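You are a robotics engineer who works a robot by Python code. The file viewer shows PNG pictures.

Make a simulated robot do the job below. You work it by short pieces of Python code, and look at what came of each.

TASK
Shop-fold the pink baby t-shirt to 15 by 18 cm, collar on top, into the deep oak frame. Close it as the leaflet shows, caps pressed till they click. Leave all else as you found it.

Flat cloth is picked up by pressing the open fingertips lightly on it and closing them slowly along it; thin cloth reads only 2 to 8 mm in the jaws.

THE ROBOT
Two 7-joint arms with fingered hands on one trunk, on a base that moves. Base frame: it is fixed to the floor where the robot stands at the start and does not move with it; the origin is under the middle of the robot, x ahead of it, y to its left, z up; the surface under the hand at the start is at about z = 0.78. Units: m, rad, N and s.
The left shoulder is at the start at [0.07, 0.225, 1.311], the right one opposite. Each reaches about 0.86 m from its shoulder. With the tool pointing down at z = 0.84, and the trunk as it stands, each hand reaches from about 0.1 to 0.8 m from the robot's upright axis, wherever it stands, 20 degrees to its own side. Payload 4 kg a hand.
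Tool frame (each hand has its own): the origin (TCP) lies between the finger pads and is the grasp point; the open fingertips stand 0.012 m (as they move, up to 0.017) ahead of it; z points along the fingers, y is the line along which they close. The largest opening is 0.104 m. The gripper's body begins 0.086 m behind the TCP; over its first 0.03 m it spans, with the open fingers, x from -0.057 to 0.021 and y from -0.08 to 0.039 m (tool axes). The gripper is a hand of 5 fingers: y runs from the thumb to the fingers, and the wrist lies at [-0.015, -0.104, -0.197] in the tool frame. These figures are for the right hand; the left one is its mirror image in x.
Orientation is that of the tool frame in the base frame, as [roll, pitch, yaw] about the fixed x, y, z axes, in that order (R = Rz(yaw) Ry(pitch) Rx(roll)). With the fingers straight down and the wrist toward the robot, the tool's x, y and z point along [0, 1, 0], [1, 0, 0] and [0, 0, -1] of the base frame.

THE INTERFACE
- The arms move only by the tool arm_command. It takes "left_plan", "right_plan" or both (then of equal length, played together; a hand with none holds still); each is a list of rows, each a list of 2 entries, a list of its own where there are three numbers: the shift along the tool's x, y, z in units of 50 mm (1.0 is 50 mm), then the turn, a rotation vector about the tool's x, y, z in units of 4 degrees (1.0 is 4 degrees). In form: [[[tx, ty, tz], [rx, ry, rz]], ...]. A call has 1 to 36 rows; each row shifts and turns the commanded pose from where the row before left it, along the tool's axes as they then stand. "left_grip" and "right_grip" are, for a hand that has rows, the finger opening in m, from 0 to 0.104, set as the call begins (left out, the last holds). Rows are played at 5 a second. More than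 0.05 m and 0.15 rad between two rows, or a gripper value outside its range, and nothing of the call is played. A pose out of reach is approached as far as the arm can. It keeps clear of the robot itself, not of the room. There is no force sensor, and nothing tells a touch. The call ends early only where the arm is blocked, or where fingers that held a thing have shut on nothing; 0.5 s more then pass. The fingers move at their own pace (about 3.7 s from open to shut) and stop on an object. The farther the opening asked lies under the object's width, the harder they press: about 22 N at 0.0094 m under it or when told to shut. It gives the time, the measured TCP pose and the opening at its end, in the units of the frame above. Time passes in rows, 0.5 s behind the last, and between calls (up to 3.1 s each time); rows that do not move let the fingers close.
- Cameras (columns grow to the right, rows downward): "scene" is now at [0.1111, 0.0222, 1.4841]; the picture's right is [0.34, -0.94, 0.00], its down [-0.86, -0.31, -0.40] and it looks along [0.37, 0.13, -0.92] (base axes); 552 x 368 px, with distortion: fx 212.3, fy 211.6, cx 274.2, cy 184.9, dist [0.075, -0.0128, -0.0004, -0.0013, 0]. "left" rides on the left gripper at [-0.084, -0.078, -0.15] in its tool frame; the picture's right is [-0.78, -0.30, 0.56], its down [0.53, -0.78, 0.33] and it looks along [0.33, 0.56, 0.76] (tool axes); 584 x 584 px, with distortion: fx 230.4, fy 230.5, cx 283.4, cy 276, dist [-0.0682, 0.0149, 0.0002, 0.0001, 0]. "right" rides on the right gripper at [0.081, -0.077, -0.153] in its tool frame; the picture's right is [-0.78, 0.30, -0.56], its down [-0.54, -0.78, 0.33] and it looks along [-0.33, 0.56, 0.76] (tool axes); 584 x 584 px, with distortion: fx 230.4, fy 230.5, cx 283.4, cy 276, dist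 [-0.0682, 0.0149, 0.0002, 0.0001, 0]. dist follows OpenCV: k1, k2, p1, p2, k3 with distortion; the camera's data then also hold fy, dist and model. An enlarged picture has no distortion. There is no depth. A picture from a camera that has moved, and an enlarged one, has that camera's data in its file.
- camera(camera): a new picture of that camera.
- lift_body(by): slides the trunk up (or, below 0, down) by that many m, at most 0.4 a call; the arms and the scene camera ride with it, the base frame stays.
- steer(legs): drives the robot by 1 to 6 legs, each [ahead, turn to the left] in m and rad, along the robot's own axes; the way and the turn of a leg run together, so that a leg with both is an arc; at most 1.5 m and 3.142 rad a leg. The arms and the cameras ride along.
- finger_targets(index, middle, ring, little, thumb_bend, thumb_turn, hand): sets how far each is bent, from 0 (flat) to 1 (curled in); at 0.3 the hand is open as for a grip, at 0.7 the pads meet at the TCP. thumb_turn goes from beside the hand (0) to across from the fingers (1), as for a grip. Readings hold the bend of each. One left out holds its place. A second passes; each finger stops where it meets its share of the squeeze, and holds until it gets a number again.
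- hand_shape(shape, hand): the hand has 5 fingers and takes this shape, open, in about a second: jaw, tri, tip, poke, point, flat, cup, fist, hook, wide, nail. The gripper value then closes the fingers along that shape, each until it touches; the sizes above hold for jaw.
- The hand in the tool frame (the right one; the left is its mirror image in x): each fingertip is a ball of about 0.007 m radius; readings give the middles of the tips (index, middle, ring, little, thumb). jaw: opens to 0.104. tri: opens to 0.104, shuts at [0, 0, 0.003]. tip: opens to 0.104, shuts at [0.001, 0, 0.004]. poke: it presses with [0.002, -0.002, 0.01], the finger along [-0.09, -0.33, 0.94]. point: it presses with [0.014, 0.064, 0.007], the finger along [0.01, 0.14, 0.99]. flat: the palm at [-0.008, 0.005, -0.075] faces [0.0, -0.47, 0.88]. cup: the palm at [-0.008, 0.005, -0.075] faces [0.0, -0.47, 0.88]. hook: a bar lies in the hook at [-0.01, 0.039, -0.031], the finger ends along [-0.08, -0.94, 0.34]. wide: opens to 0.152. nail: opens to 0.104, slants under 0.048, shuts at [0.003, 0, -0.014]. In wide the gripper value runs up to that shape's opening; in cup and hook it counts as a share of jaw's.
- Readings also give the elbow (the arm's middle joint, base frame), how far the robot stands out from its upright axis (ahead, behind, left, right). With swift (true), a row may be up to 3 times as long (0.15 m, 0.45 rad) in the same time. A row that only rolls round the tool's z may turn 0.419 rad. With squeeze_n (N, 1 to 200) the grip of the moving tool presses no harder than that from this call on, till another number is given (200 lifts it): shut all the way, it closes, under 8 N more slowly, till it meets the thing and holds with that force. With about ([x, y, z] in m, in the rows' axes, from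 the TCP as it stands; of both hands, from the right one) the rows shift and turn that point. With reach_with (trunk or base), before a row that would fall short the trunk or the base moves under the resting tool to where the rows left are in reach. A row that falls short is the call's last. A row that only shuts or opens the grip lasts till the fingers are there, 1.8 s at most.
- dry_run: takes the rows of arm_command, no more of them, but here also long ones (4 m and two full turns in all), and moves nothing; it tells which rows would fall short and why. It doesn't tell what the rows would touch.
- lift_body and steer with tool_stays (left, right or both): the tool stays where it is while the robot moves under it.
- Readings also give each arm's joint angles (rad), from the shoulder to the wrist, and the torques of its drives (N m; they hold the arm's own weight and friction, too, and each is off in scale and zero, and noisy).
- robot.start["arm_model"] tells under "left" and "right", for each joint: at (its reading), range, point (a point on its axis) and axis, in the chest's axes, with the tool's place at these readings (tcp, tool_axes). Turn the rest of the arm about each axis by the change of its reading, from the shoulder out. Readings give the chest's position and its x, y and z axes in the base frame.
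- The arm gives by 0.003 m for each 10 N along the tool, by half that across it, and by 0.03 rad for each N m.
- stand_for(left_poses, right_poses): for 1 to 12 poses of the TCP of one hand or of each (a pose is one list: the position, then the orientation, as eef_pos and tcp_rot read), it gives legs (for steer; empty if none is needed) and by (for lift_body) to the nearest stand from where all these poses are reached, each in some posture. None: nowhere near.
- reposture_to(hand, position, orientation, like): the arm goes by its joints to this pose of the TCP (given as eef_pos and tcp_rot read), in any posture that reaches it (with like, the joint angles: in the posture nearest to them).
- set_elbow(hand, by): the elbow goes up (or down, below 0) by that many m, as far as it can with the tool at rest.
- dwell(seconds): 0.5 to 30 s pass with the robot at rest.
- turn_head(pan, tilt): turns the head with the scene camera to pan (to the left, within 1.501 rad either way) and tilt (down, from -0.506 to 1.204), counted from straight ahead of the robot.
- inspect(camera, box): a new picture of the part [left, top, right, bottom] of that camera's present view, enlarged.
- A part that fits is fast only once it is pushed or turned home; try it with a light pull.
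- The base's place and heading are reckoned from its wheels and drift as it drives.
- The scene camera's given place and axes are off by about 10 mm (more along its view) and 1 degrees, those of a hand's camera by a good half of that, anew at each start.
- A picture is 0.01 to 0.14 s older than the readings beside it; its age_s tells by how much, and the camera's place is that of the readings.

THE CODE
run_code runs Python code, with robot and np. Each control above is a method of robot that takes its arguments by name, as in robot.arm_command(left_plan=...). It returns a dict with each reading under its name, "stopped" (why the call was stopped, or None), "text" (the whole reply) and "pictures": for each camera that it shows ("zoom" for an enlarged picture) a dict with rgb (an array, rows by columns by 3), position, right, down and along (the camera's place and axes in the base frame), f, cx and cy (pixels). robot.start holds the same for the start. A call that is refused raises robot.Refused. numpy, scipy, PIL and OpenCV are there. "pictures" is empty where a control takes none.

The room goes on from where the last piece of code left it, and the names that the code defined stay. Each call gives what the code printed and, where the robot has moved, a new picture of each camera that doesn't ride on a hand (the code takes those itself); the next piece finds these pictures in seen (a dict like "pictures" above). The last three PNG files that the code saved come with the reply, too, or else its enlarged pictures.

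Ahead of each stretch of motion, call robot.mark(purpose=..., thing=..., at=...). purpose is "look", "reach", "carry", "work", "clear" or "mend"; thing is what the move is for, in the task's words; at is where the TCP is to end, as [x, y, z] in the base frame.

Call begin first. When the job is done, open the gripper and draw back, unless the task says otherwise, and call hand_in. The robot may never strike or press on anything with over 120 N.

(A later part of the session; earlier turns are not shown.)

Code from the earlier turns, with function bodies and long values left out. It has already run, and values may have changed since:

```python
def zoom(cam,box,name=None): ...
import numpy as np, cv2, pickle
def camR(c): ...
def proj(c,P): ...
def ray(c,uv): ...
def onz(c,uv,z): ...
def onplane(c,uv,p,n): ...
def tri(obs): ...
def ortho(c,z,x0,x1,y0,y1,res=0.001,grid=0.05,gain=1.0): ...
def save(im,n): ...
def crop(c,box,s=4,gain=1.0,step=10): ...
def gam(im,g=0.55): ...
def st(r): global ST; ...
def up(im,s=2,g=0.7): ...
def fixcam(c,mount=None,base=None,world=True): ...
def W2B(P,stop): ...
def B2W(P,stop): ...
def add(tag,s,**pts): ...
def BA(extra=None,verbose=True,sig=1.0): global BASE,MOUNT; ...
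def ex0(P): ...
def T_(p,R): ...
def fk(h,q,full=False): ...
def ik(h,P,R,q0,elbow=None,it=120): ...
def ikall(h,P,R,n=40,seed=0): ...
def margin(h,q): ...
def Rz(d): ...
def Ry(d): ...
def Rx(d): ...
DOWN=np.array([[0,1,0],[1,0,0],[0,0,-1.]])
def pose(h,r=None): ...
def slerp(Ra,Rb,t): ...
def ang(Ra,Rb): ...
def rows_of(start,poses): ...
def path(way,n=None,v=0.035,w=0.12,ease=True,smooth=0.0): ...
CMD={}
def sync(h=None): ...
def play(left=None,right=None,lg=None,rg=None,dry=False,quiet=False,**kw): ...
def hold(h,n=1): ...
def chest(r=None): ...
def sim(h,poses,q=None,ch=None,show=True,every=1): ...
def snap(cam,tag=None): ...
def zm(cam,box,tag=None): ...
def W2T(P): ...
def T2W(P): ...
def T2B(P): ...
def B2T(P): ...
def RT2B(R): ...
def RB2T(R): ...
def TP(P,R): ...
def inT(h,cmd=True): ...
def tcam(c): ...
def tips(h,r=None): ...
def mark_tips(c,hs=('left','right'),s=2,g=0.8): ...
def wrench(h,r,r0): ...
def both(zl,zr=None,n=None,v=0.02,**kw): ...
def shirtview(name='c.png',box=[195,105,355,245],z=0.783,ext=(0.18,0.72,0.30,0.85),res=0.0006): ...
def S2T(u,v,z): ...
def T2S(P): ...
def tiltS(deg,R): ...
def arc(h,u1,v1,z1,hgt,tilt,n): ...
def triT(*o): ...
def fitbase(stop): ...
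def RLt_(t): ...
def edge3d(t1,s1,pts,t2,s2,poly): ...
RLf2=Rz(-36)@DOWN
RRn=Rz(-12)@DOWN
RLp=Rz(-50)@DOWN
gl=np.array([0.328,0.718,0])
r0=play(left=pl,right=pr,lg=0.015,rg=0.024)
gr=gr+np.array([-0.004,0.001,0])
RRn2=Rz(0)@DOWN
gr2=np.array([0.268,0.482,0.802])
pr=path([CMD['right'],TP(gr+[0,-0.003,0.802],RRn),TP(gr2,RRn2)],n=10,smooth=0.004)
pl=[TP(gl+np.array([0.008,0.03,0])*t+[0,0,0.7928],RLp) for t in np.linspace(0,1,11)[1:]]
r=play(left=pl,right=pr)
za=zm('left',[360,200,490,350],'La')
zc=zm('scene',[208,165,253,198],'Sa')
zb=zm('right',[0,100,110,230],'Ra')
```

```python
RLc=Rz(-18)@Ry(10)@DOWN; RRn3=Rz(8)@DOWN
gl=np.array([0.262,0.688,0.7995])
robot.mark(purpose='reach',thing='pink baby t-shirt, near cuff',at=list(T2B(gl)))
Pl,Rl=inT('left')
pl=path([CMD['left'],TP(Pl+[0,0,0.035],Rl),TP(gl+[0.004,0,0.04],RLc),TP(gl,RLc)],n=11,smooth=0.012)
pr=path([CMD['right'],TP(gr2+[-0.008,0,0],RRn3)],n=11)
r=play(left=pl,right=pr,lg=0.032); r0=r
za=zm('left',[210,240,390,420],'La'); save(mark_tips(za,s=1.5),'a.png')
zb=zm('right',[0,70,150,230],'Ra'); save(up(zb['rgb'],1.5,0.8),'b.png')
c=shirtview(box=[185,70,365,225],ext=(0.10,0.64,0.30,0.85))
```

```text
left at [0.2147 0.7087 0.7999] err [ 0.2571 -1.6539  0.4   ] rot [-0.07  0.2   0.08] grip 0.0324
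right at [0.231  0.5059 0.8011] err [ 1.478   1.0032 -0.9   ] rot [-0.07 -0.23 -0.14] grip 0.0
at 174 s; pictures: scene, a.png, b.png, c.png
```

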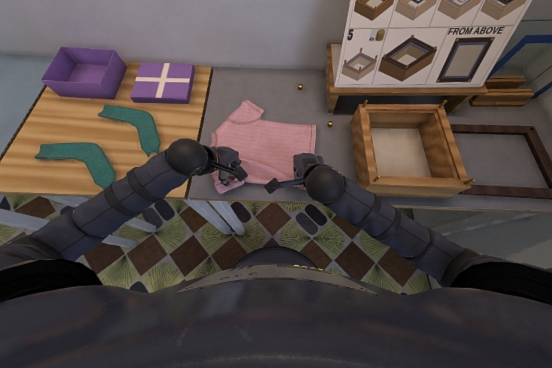

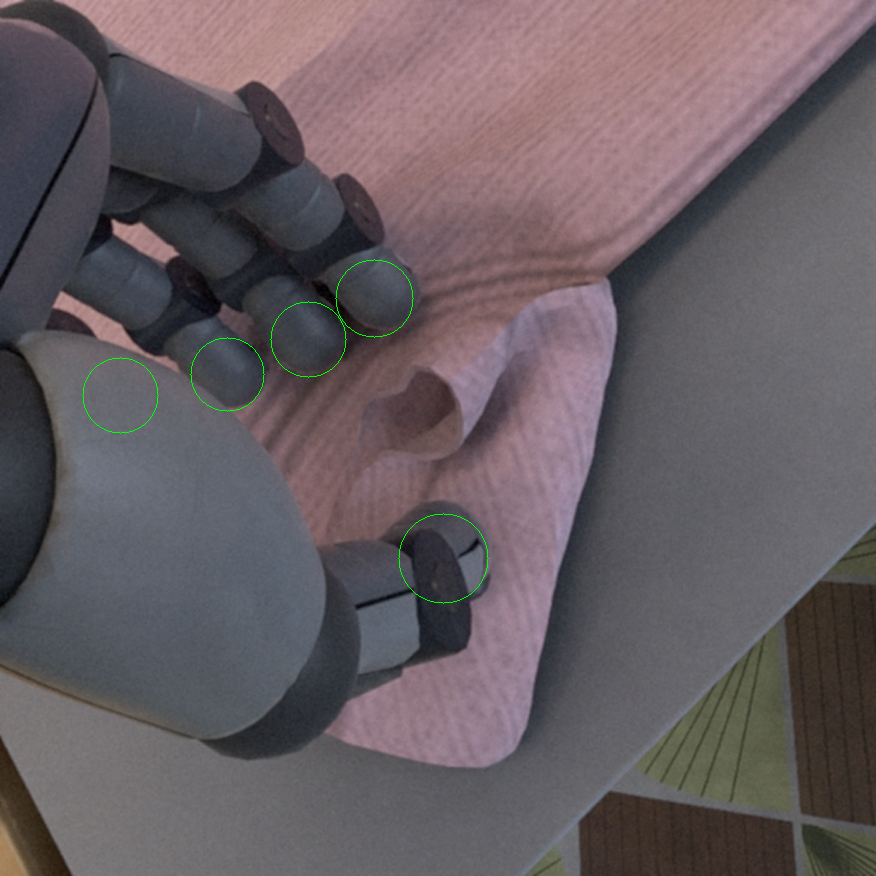

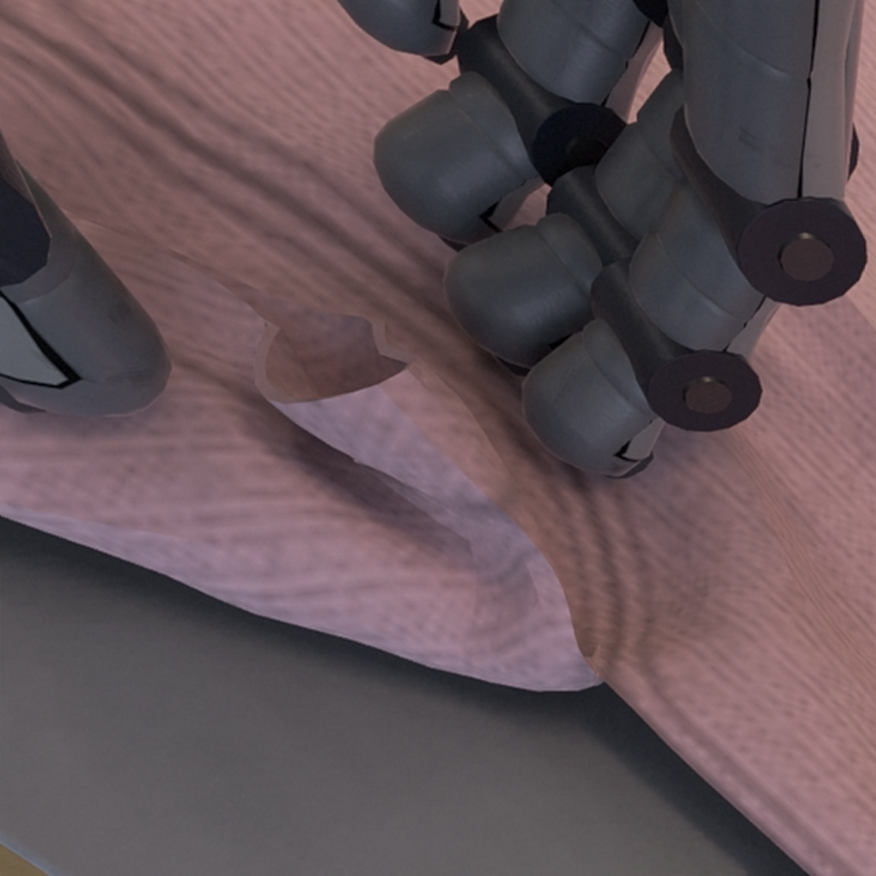

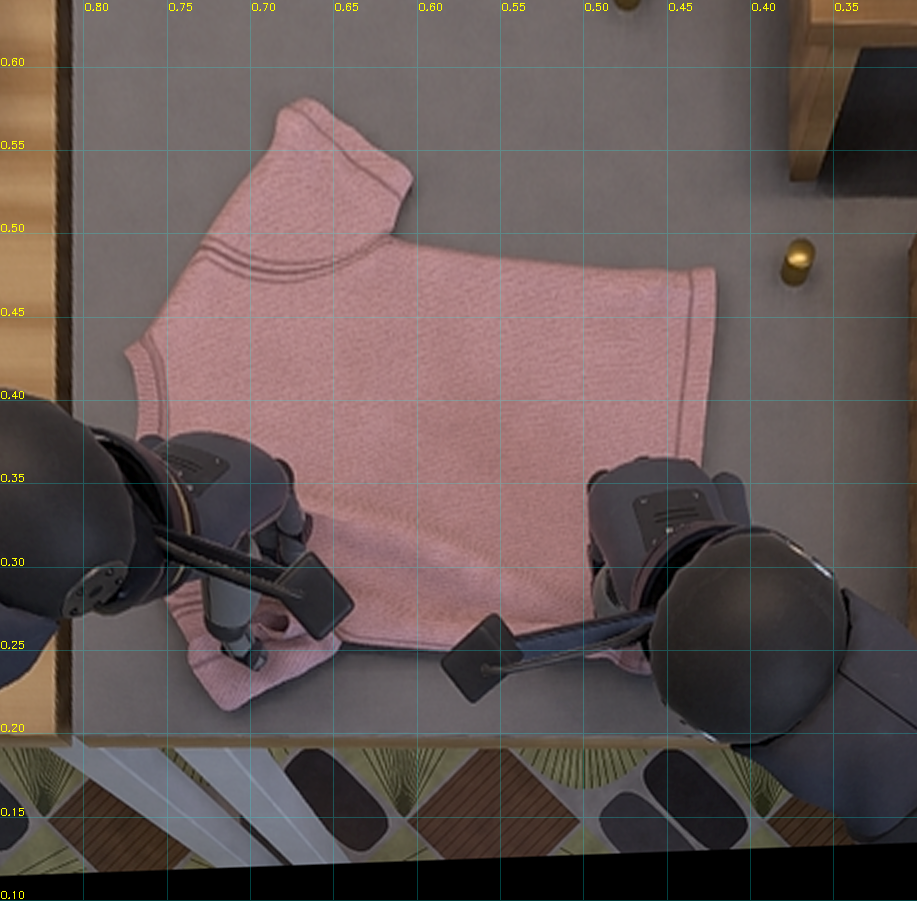

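```python
g2=gl+[-0.009,-0.002,-0.001]
r=play(left=path([CMD['left'],TP(g2,RLc)],n=6,ease=False)+[TP(g2,RLc)]*2,lg=0.0,squeeze_n=10); print(r['left_fingertips'])
za=zm('left',[210,240,390,420],'La'); save(up(za['rgb'],1.5,0.8),'a.png')
RLd=Rz(-15)@Ry(-15)@DOWN
robot.mark(purpose='work',thing='pink baby t-shirt, draw the near sleeve out',at=list(T2B([0.19,0.68,0.815])))
r=play(left=path([CMD['left'],TP([0.235,0.685,0.83],RLc),TP([0.188,0.68,0.818],RLd)],n=8,smooth=0.012)); print(wrench('left',r,r0))
za=zm('left',[200,150,500,450],'La'); save(up(za['rgb'],1.5,0.8),'b.png')
c=shirtview(box=[185,70,365,225],ext=(0.10,0.64,0.30,0.85))
```

```text
left at [0.2057 0.7062 0.799 ] err [ 0.0604 -1.4149  0.5   ] rot [-0.08  0.14 -0.03] grip 0.0
[[-0.0068, 0.0031, 0.0046], [0.0111, 0.0007, 0.0037], [0.0272, -0.0001, 0.0016], [0.0427, 0.0009, -0.0117], [0.001, -0.01, 0.0039]]
left at [0.1412 0.6946 0.8183] err [-0.1604 -1.6487  0.3   ] rot [-0.04 -0.21 -0.17] grip 0.0
[11.9655 -4.1022 -5.7288]
at 180 s; pictures: scene, a.png, b.png, c.png
```

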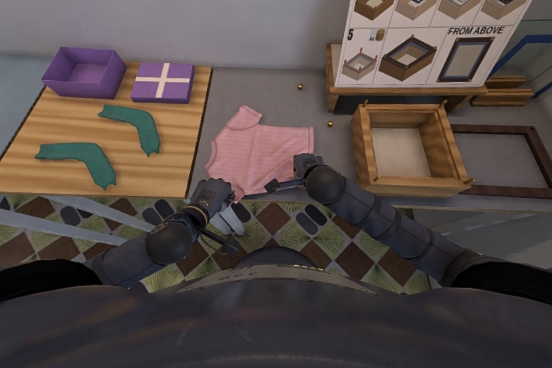

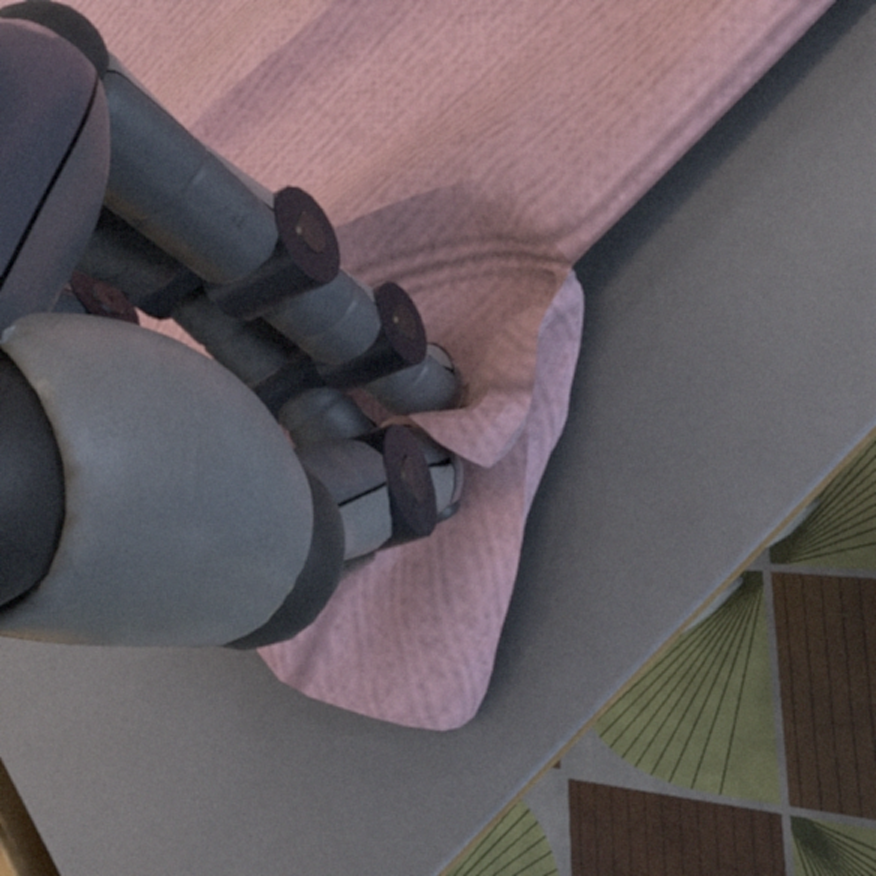

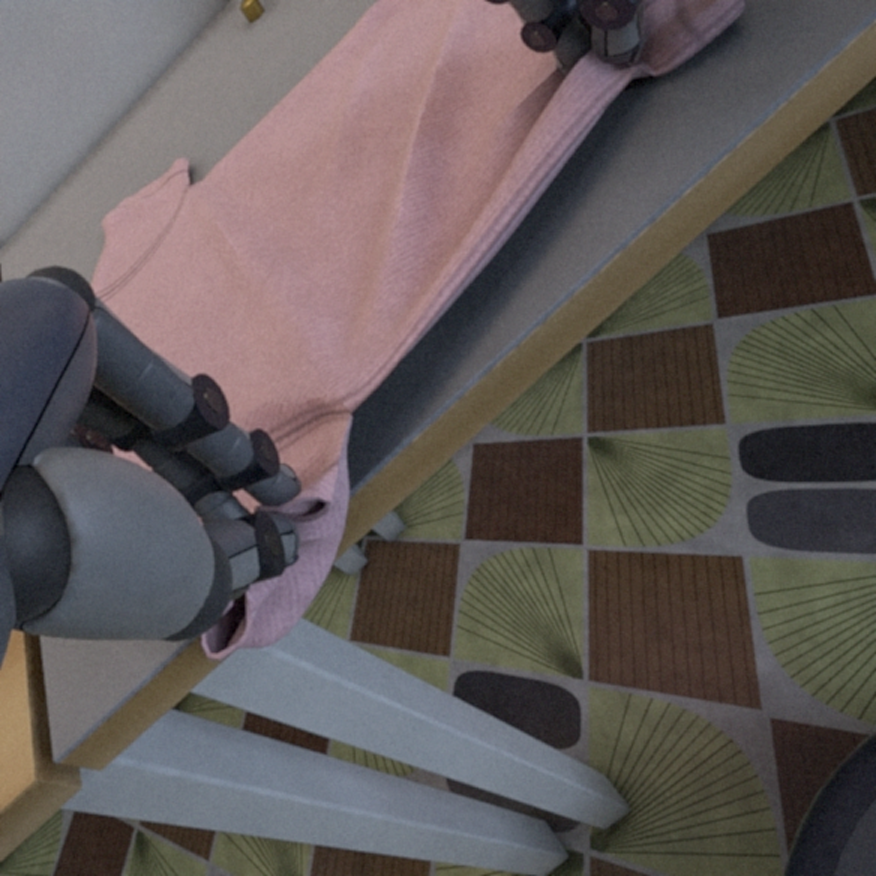

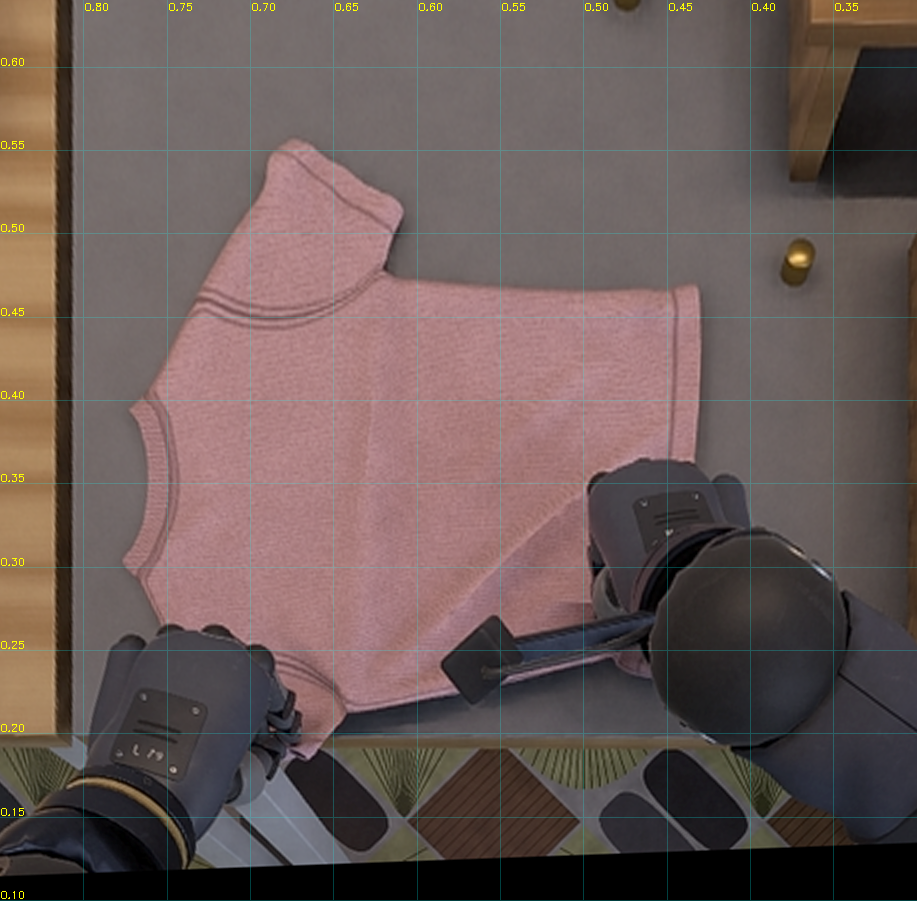

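```python
SO=np.array([0.335,0.436,0]); SA=-2.2
robot.mark(purpose='work',thing='pink baby t-shirt, fold the near side in',at=list(T2B(S2T(0.017,0.222,0.803))))
RRn4=Rz(16)@DOWN; RLe=Ry(-15)@Rz(-25)@DOWN
r=play(left=path([CMD['left'],TP(S2T(-0.158,0.236,0.818),RLe)],n=4),right=path([CMD['right'],TP(S2T(-0.098,0.040,0.802),RRn4)],n=4))
pl=arc('left',0.016,0.224,0.804,0.066,50,18)
pr=arc('right',-0.044,0.042,0.806,0.022,40,18)
sim('left',pl,every=6); sim('right',pr,every=6)
rr=play(left=pl,right=pr,dry=True)
c=shirtview(box=[185,70,365,225],ext=(0.10,0.64,0.30,0.85),name='b.png')
if 'every row' in rr['text']:
    r=play(left=pl[:15],right=pr[:15])
    c=shirtview(box=[185,70,365,225],ext=(0.10,0.64,0.30,0.85))
    za=zm('left',[180,130,560,510],'La'); save(up(za['rgb'],1.5,0.8),'a.png')
```

```text
left at [0.1397 0.6928 0.8181] err [-0.0174 -1.1961  0.1   ] rot [ 0.01 -0.03  0.02] grip 0.0
right at [0.2089 0.5009 0.801 ] err [ 0.5088  0.0357 -1.    ] rot [-0.23  0.13 -0.23] grip 0.0
0 e0.000 [-0.14  0.88 -0.88  2.44 -0.27 -1.03  0.81] elb [-0.162  1.002  0.998] wr [0.006 0.74  0.996]
6 e0.000 [ 0.3   0.76 -0.79  2.39  0.45 -1.42  0.63] elb [-0.056  0.987  0.987] wr [0.112 0.742 1.076]
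12 e0.000 [ 0.62  0.52 -0.78  1.81  0.84 -1.57  0.42] elb [0.047 0.932 0.989] wr [0.28  0.743 1.068]
17 e0.000 [ 0.71  0.38 -0.82  1.42  0.93 -1.58  0.28] elb [0.081 0.895 0.992] wr [0.351 0.744 1.018]
0 e0.000 [ 0.17  0.53 -0.94  2.23  0.   -1.43  0.83] elb [0.01  0.168 0.934] wr [0.121 0.45  1.004]
6 e0.000 [ 0.31  0.47 -0.82  2.15  0.36 -1.61  0.75] elb [0.052 0.191 0.938] wr [0.185 0.454 1.038]
12 e0.000 [ 0.45  0.38 -0.73  1.87  0.66 -1.72  0.66] elb [0.094 0.223 0.946] wr [0.275 0.459 1.038]
17 e0.000 [ 0.51  0.32 -0.71  1.67  0.77 -1.76  0.59] elb [0.109 0.241 0.95 ] wr [0.319 0.461 1.018]
every row is in reach
left fingertips at the last pose, as now bent (base frame): [[0.312, 0.681, 0.801], [0.315, 0.698, 0.801], [0.321, 0.713, 0.798], [0.334, 0.728, 0.805], [0.304, 0.692, 0.807]]
right fingertips at the last pose, as now bent (base frame): [[0.262, 0.512, 0.801], [0.265, 0.497, 0.798], [0.271, 0.48, 0.799], [0.284, 0.467, 0.804], [0.255, 0.502, 0.807]]
left at [0.3047 0.6889 0.8296] err [ 0.4873 -1.1008  0.4402] rot [-0.01  0.09 -0.22] grip 0.0
right at [0.2601 0.5058 0.8129] err [ 0.8992  0.7808 -0.9962] rot [-0.13  0.04  0.19] grip 0.0
at 190 s; pictures: scene, b.png, c.png, a.png
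```

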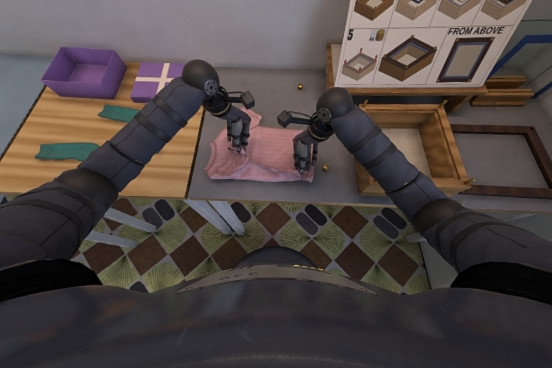

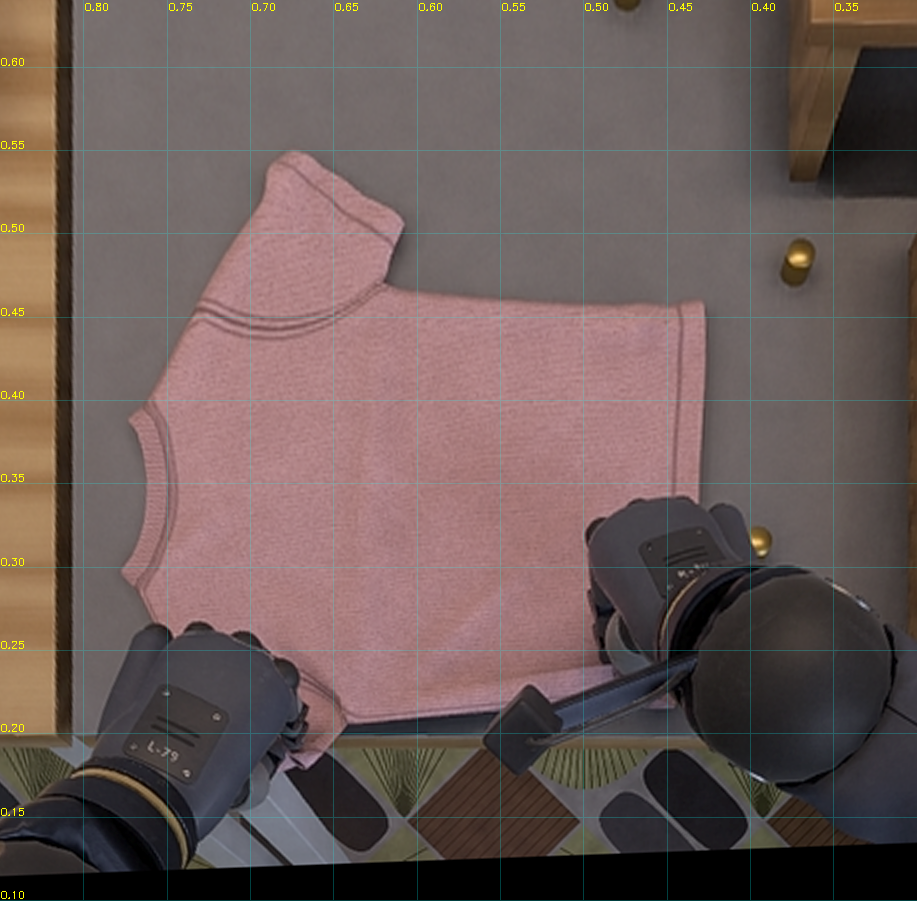

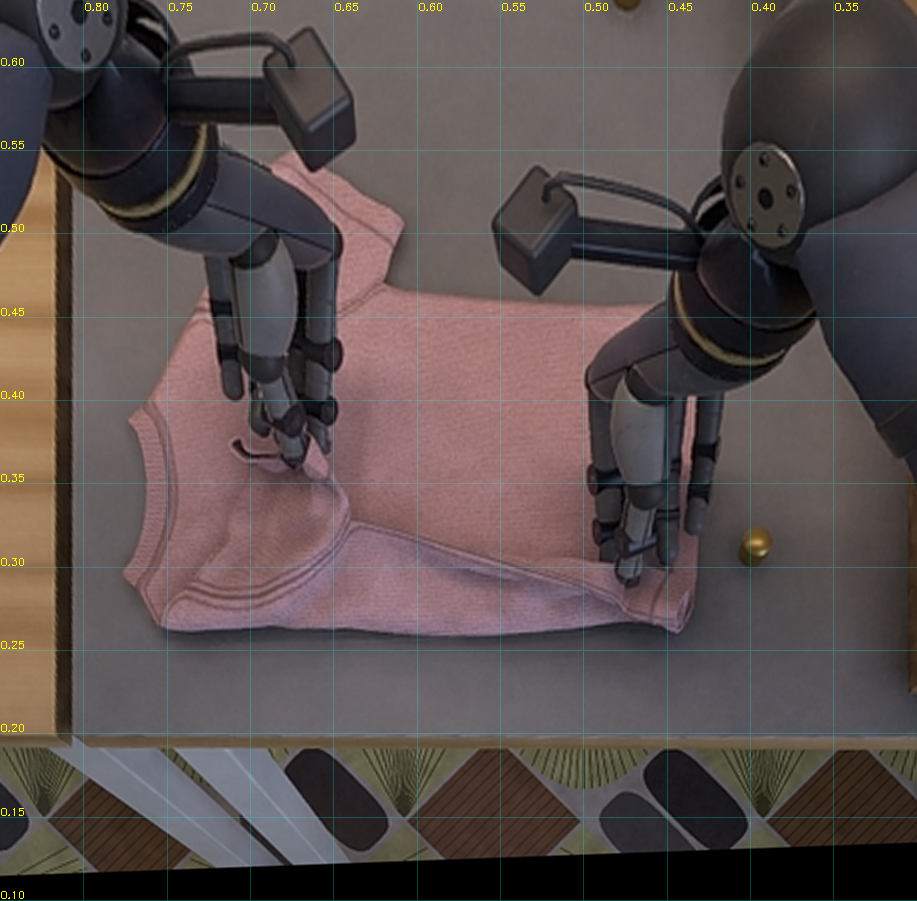

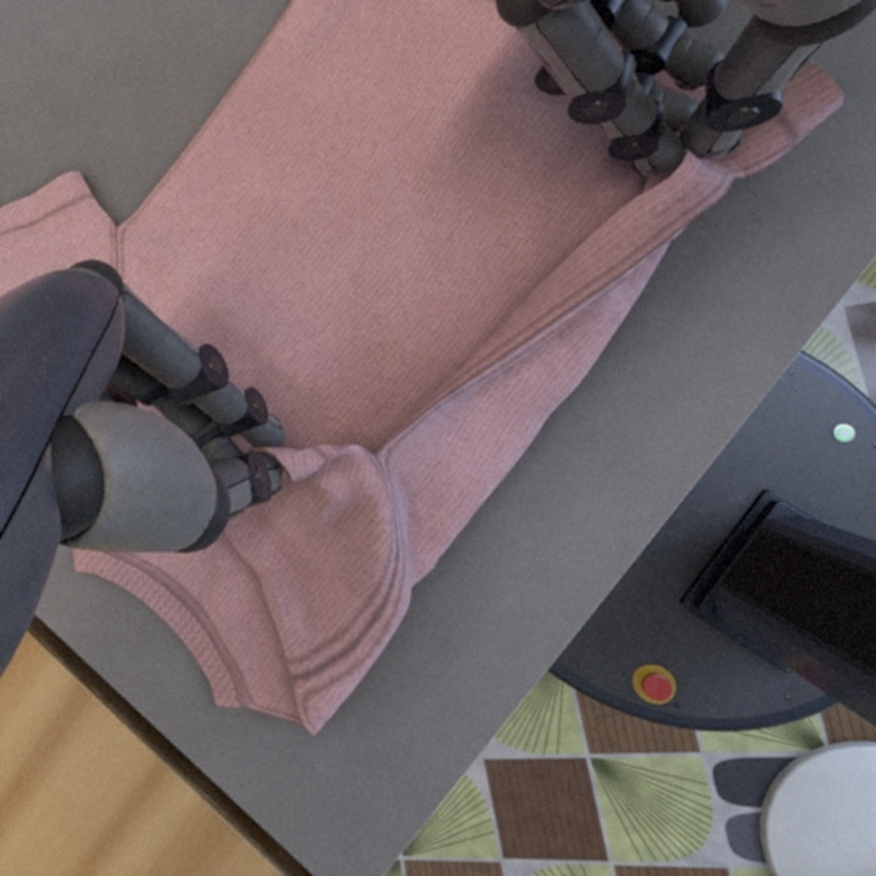

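```python
r=play(left=pl[15:],right=pr[15:])
Pr,Rr=inT('right')
r=play(right=path([CMD['right'],TP(Pr+Rz(SA)@np.array([0.012,0,0.006]),Rr)],n=5,ease=False),rg=0.026)
c=shirtview(box=[185,70,365,225],ext=(0.16,0.60,0.35,0.82),res=0.0005)
za=zm('left',[330,110,560,340],'La'); save(up(za['rgb'],1.5,0.8),'a.png')
zb=zm('right',[180,220,400,440],'Ra'); save(up(zb['rgb'],1.5,0.8),'b.png')
```

```text
left at [0.3142 0.6882 0.8049] err [ 0.1207 -1.5611  0.9   ] rot [-0.21  0.05 -0.2 ] grip 0.0
right at [0.2635 0.5058 0.8049] err [ 1.2515  0.5316 -1.1   ] rot [-0.03  0.08  0.13] grip 0.0
right at [0.2747 0.5071 0.8109] err [ 0.4635  1.2969 -1.1   ] rot [-0.   -0.02 -0.01] grip 0.0252
at 202 s; pictures: scene, c.png, a.png, b.png
```

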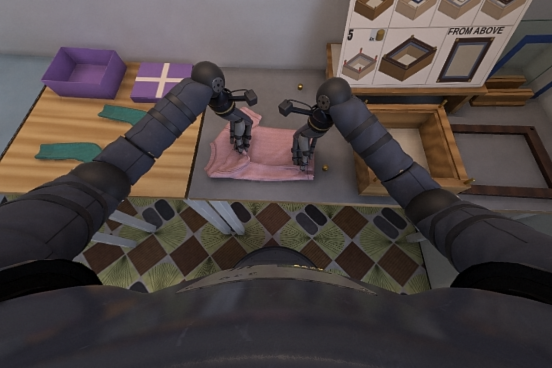

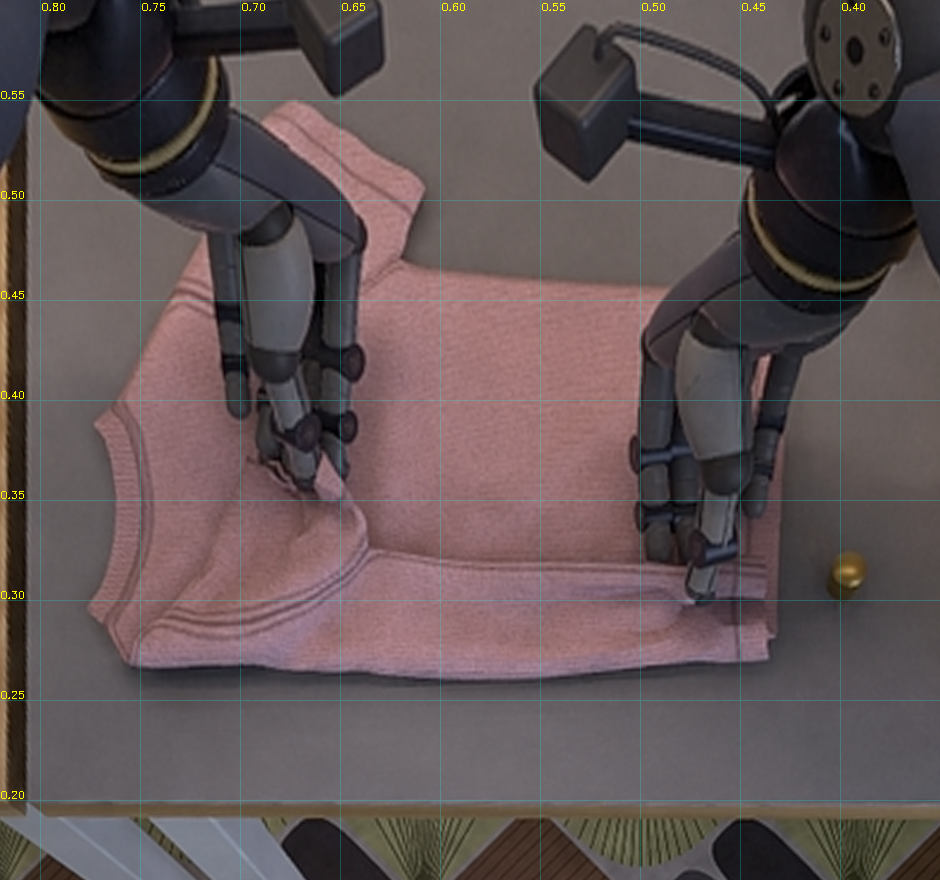

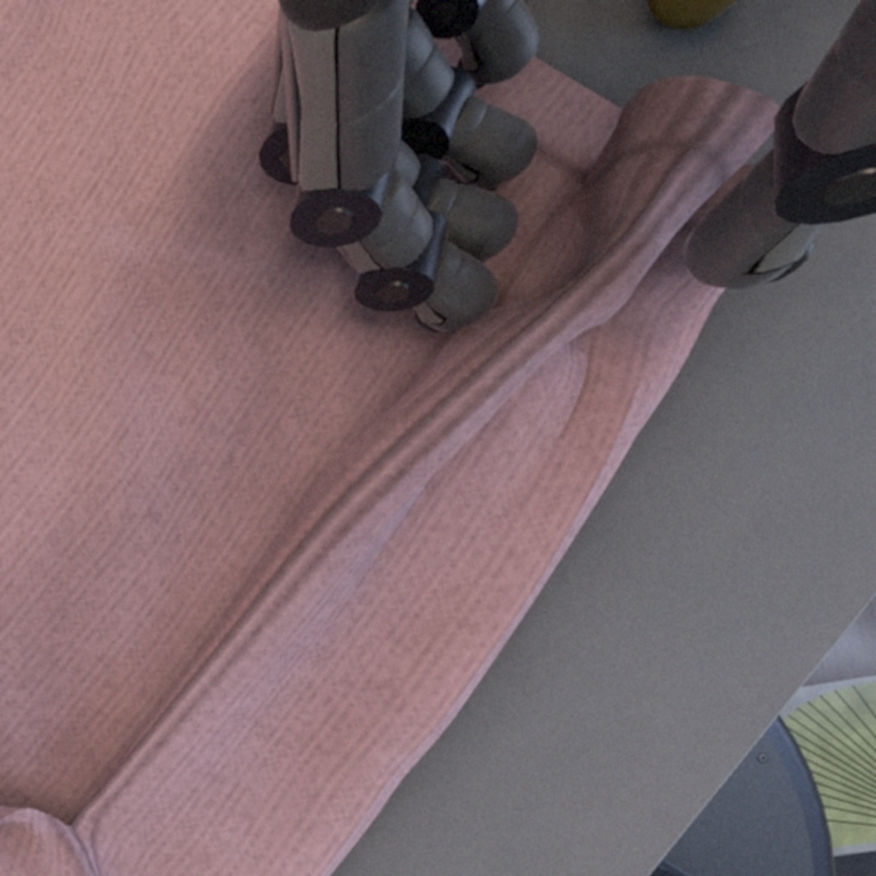

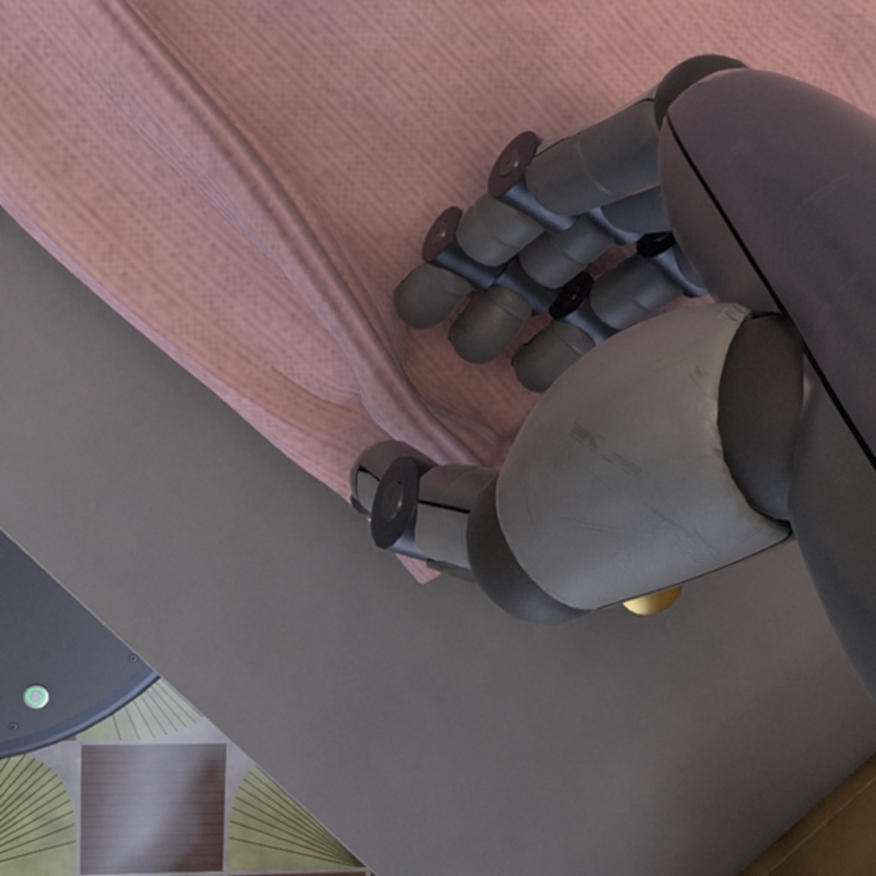

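```python
robot.mark(purpose='work',thing='pink baby t-shirt, smooth the near flap',at=list(T2B([0.345,0.474,0.801])))
pr=path([CMD['right'],TP([0.302,0.474,0.807],RRn4),TP([0.325,0.474,0.802],RRn4),TP([0.343,0.473,0.801],RRn4),TP([0.35,0.473,0.835],RRn4)],n=14,smooth=0.005)
r=play(right=pr)
Pl,Rl=inT('left')
r=play(left=path([CMD['left'],TP(Pl+[0.014,0,0.005],Rl)],n=5,ease=False),lg=0.03,quiet=True)
r=play(left=path([CMD['left'],TP(Pl+[0.045,0,0.012],Rl),TP(Pl+[0.07,0,0.05],slerp(Rl,RLf2,0.5))],n=6,smooth=0.01))
c=shirtview(box=[185,70,365,225],ext=(0.16,0.60,0.35,0.82),res=0.0005)
za=zm('left',[230,170,560,500],'La'); save(up(za['rgb'],1.5,0.8),'a.png')
zb=zm('right',[60,130,420,490],'Ra'); save(up(zb['rgb'],1.5,0.8),'b.png')
```

```text
right at [0.3209 0.5044 0.8344] err [ 0.9418  1.0135 -0.6   ] rot [-0.14  0.04  0.17] grip 0.0252
left at [0.3844 0.6941 0.8545] err [ 0.5615 -1.4624  0.5   ] rot [0.1  0.11 0.22] grip 0.0312
at 209 s; pictures: scene, c.png, a.png, b.png
```

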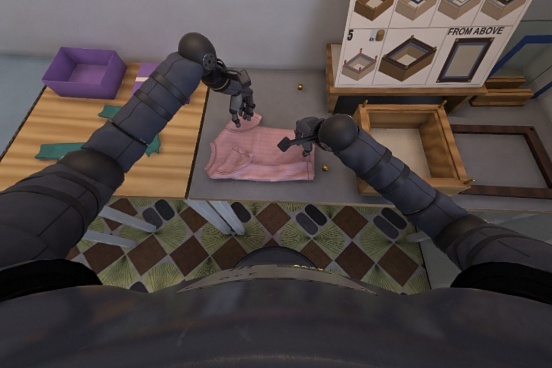

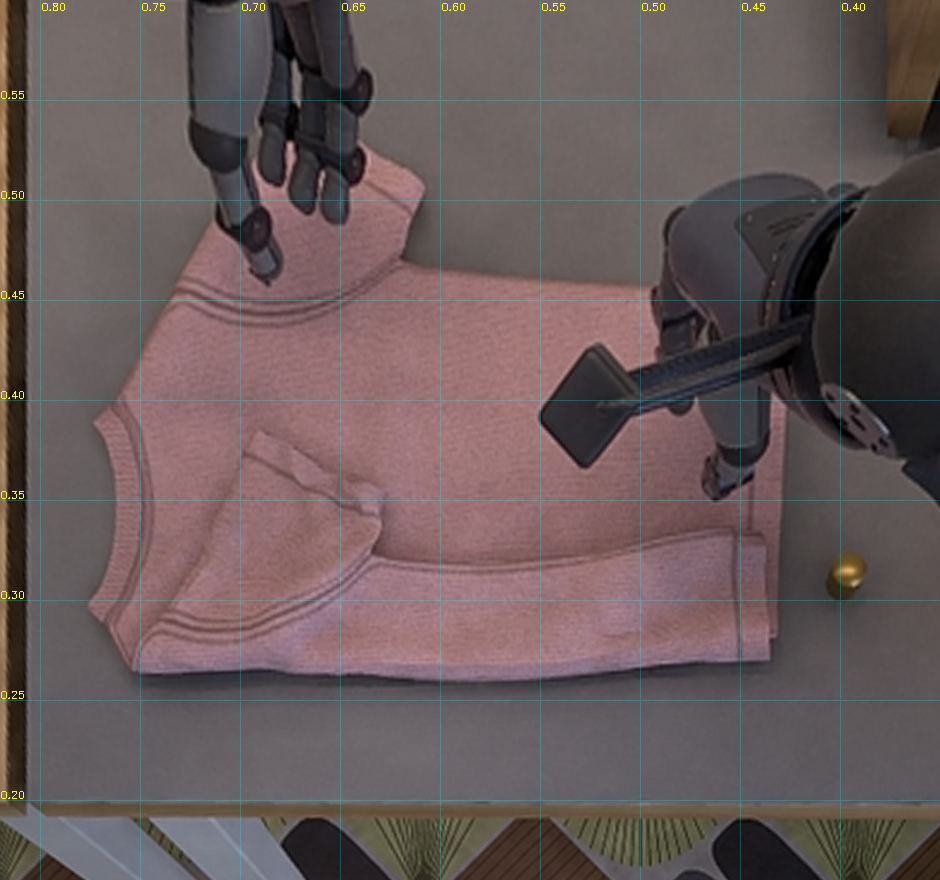

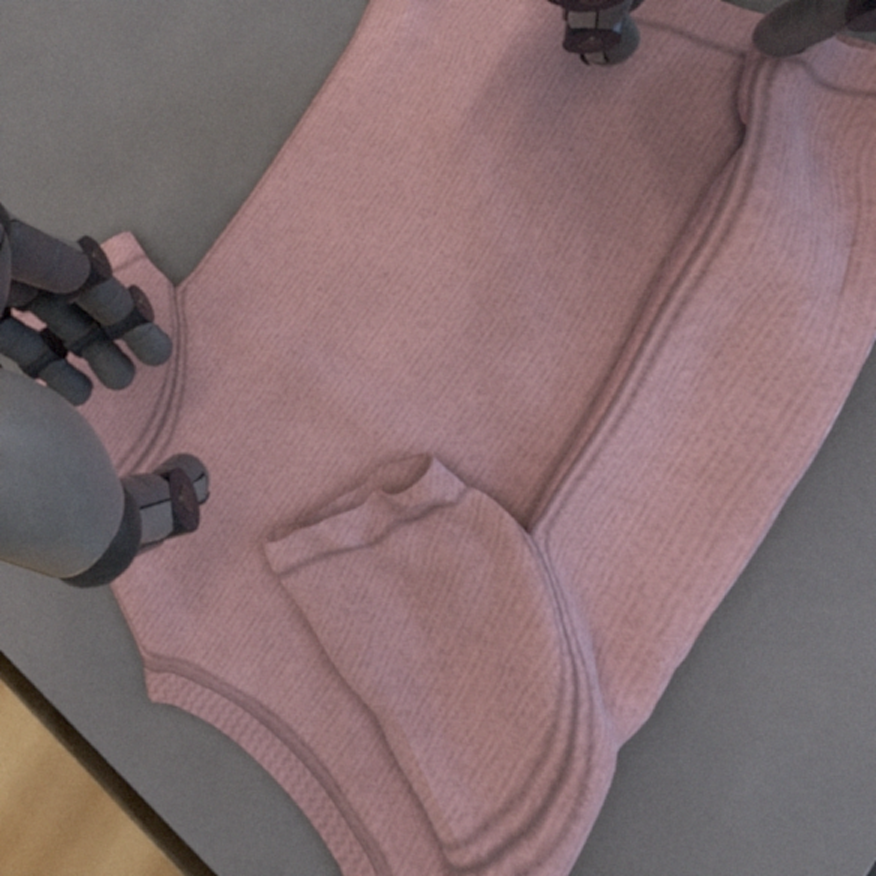

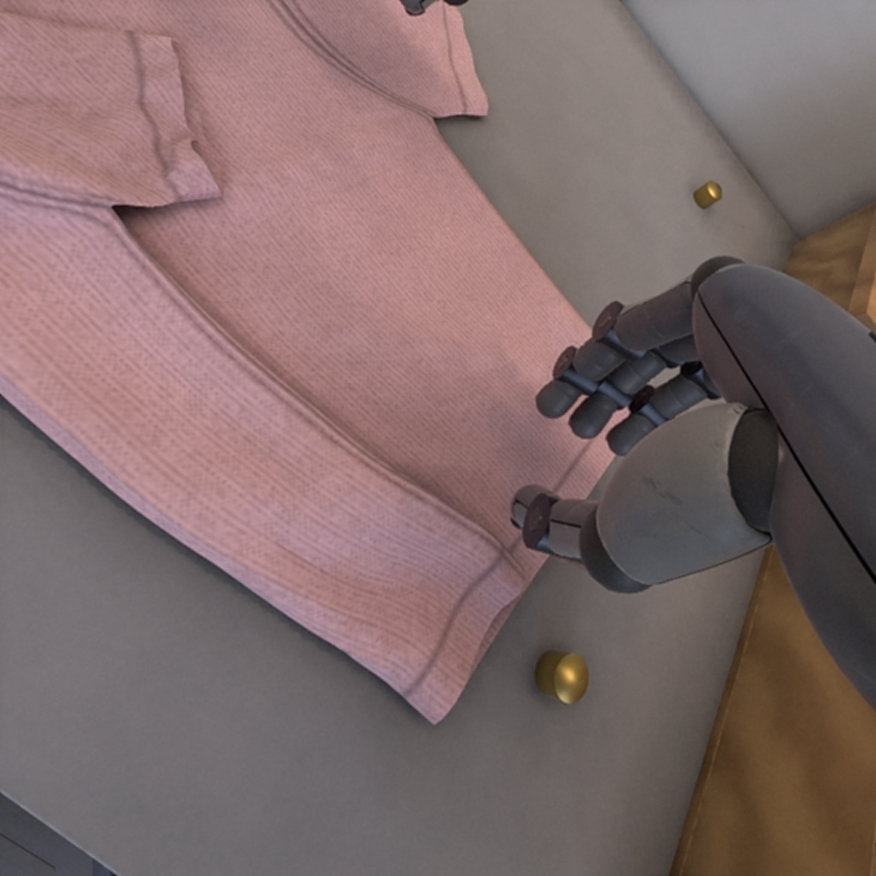

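```python
RLf=Rz(-36)@DOWN; RRf=Rz(0)@DOWN
gl=np.array([0.508,0.659,0]); gr=np.array([0.4375,0.468,0])
robot.mark(purpose='reach',thing='pink baby t-shirt, far sleeve and hem',at=list(T2B(gl+[0,0,0.793])))
r=play(left=path([CMD['left'],TP(gl+[0,0,0.825],RLf)],n=6),right=path([CMD['right'],TP(gr+[0,0,0.825],RRf)],n=6),lg=0.025,rg=0.022)
za=zm('left',[220,230,400,410],'La'); zb=zm('right',[180,230,360,410],'Ra')
save(gam(ortho(tcam('La'),0.783,0.44,0.58,0.58,0.72,res=0.0002,grid=0.01),0.8),'a.png')
save(gam(ortho(tcam('Ra'),0.783,0.38,0.52,0.40,0.54,res=0.0002,grid=0.01),0.8),'b.png')
```

```text
left at [0.4624 0.7004 0.8253] err [ 0.4    -1.4409  0.3   ] rot [-0.05 -0.08 -0.25] grip 0.0246
right at [0.4084 0.5067 0.8249] err [ 0.8284  1.0447 -0.1   ] rot [ 0.02 -0.21 -0.16] grip 0.0218
at 211 s; pictures: scene, a.png, b.png
```

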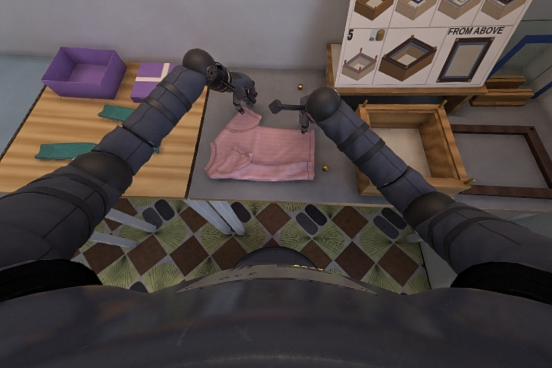

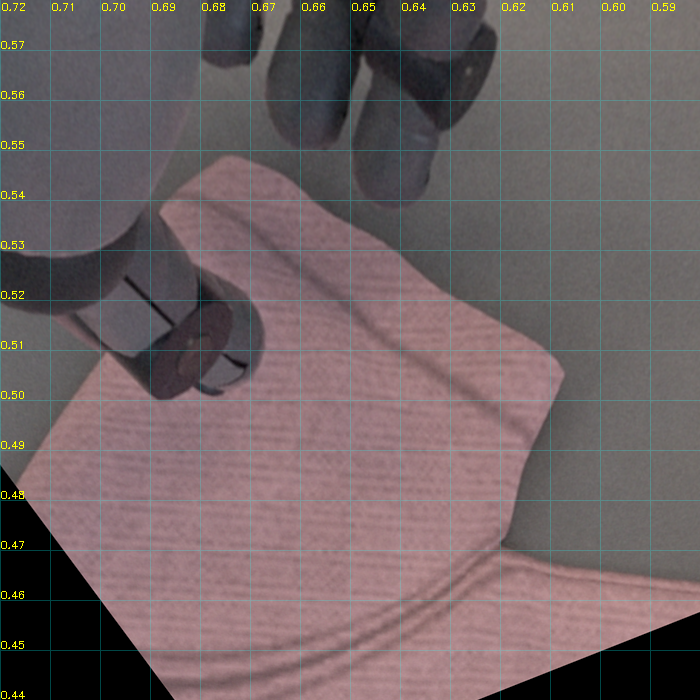

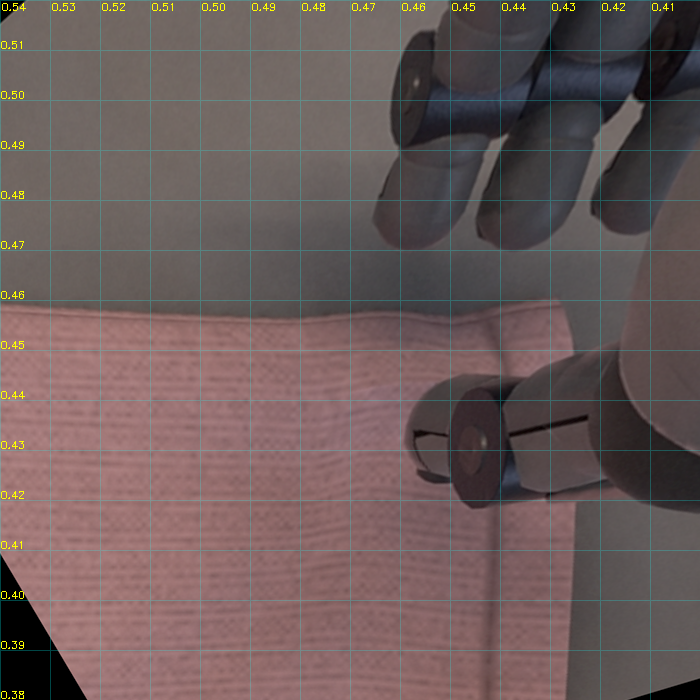

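```python
import inspect as _insp
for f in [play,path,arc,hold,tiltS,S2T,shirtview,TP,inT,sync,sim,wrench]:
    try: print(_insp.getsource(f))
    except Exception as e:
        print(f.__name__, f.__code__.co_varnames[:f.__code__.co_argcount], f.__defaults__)
print(inT('left')); print(inT('right'))
shirtview()
```

```text
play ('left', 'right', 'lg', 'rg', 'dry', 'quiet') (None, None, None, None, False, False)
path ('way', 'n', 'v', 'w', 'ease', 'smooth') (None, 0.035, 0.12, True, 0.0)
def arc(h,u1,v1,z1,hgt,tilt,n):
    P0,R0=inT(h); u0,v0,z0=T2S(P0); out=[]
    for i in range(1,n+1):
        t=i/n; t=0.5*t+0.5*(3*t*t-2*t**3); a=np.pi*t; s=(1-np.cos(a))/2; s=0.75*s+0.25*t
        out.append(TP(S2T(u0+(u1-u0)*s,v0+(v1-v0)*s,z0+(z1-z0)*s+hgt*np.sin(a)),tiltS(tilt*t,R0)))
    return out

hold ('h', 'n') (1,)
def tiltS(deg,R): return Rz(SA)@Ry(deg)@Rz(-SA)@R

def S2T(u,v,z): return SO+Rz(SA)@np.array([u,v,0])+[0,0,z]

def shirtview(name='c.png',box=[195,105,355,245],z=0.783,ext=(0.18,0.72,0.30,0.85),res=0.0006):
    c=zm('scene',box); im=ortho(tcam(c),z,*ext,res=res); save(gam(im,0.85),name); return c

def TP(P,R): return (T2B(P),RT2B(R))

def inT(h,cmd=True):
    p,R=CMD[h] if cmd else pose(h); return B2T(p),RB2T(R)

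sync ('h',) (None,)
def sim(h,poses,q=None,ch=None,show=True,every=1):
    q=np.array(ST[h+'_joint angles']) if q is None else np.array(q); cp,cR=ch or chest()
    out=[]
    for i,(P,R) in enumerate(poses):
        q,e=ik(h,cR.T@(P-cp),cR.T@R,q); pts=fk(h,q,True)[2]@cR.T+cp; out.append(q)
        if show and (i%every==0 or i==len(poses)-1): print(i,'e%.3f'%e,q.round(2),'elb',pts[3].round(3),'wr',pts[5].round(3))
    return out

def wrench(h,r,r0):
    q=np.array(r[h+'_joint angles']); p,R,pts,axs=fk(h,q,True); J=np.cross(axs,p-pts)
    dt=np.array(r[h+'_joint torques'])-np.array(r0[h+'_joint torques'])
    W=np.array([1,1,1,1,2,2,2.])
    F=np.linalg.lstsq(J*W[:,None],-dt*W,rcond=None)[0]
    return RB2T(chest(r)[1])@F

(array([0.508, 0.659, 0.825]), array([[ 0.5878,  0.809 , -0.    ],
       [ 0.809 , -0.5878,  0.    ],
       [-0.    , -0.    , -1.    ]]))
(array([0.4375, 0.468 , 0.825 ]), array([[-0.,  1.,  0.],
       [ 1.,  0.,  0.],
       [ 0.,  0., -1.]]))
at 211 s; pictures: c.png
```

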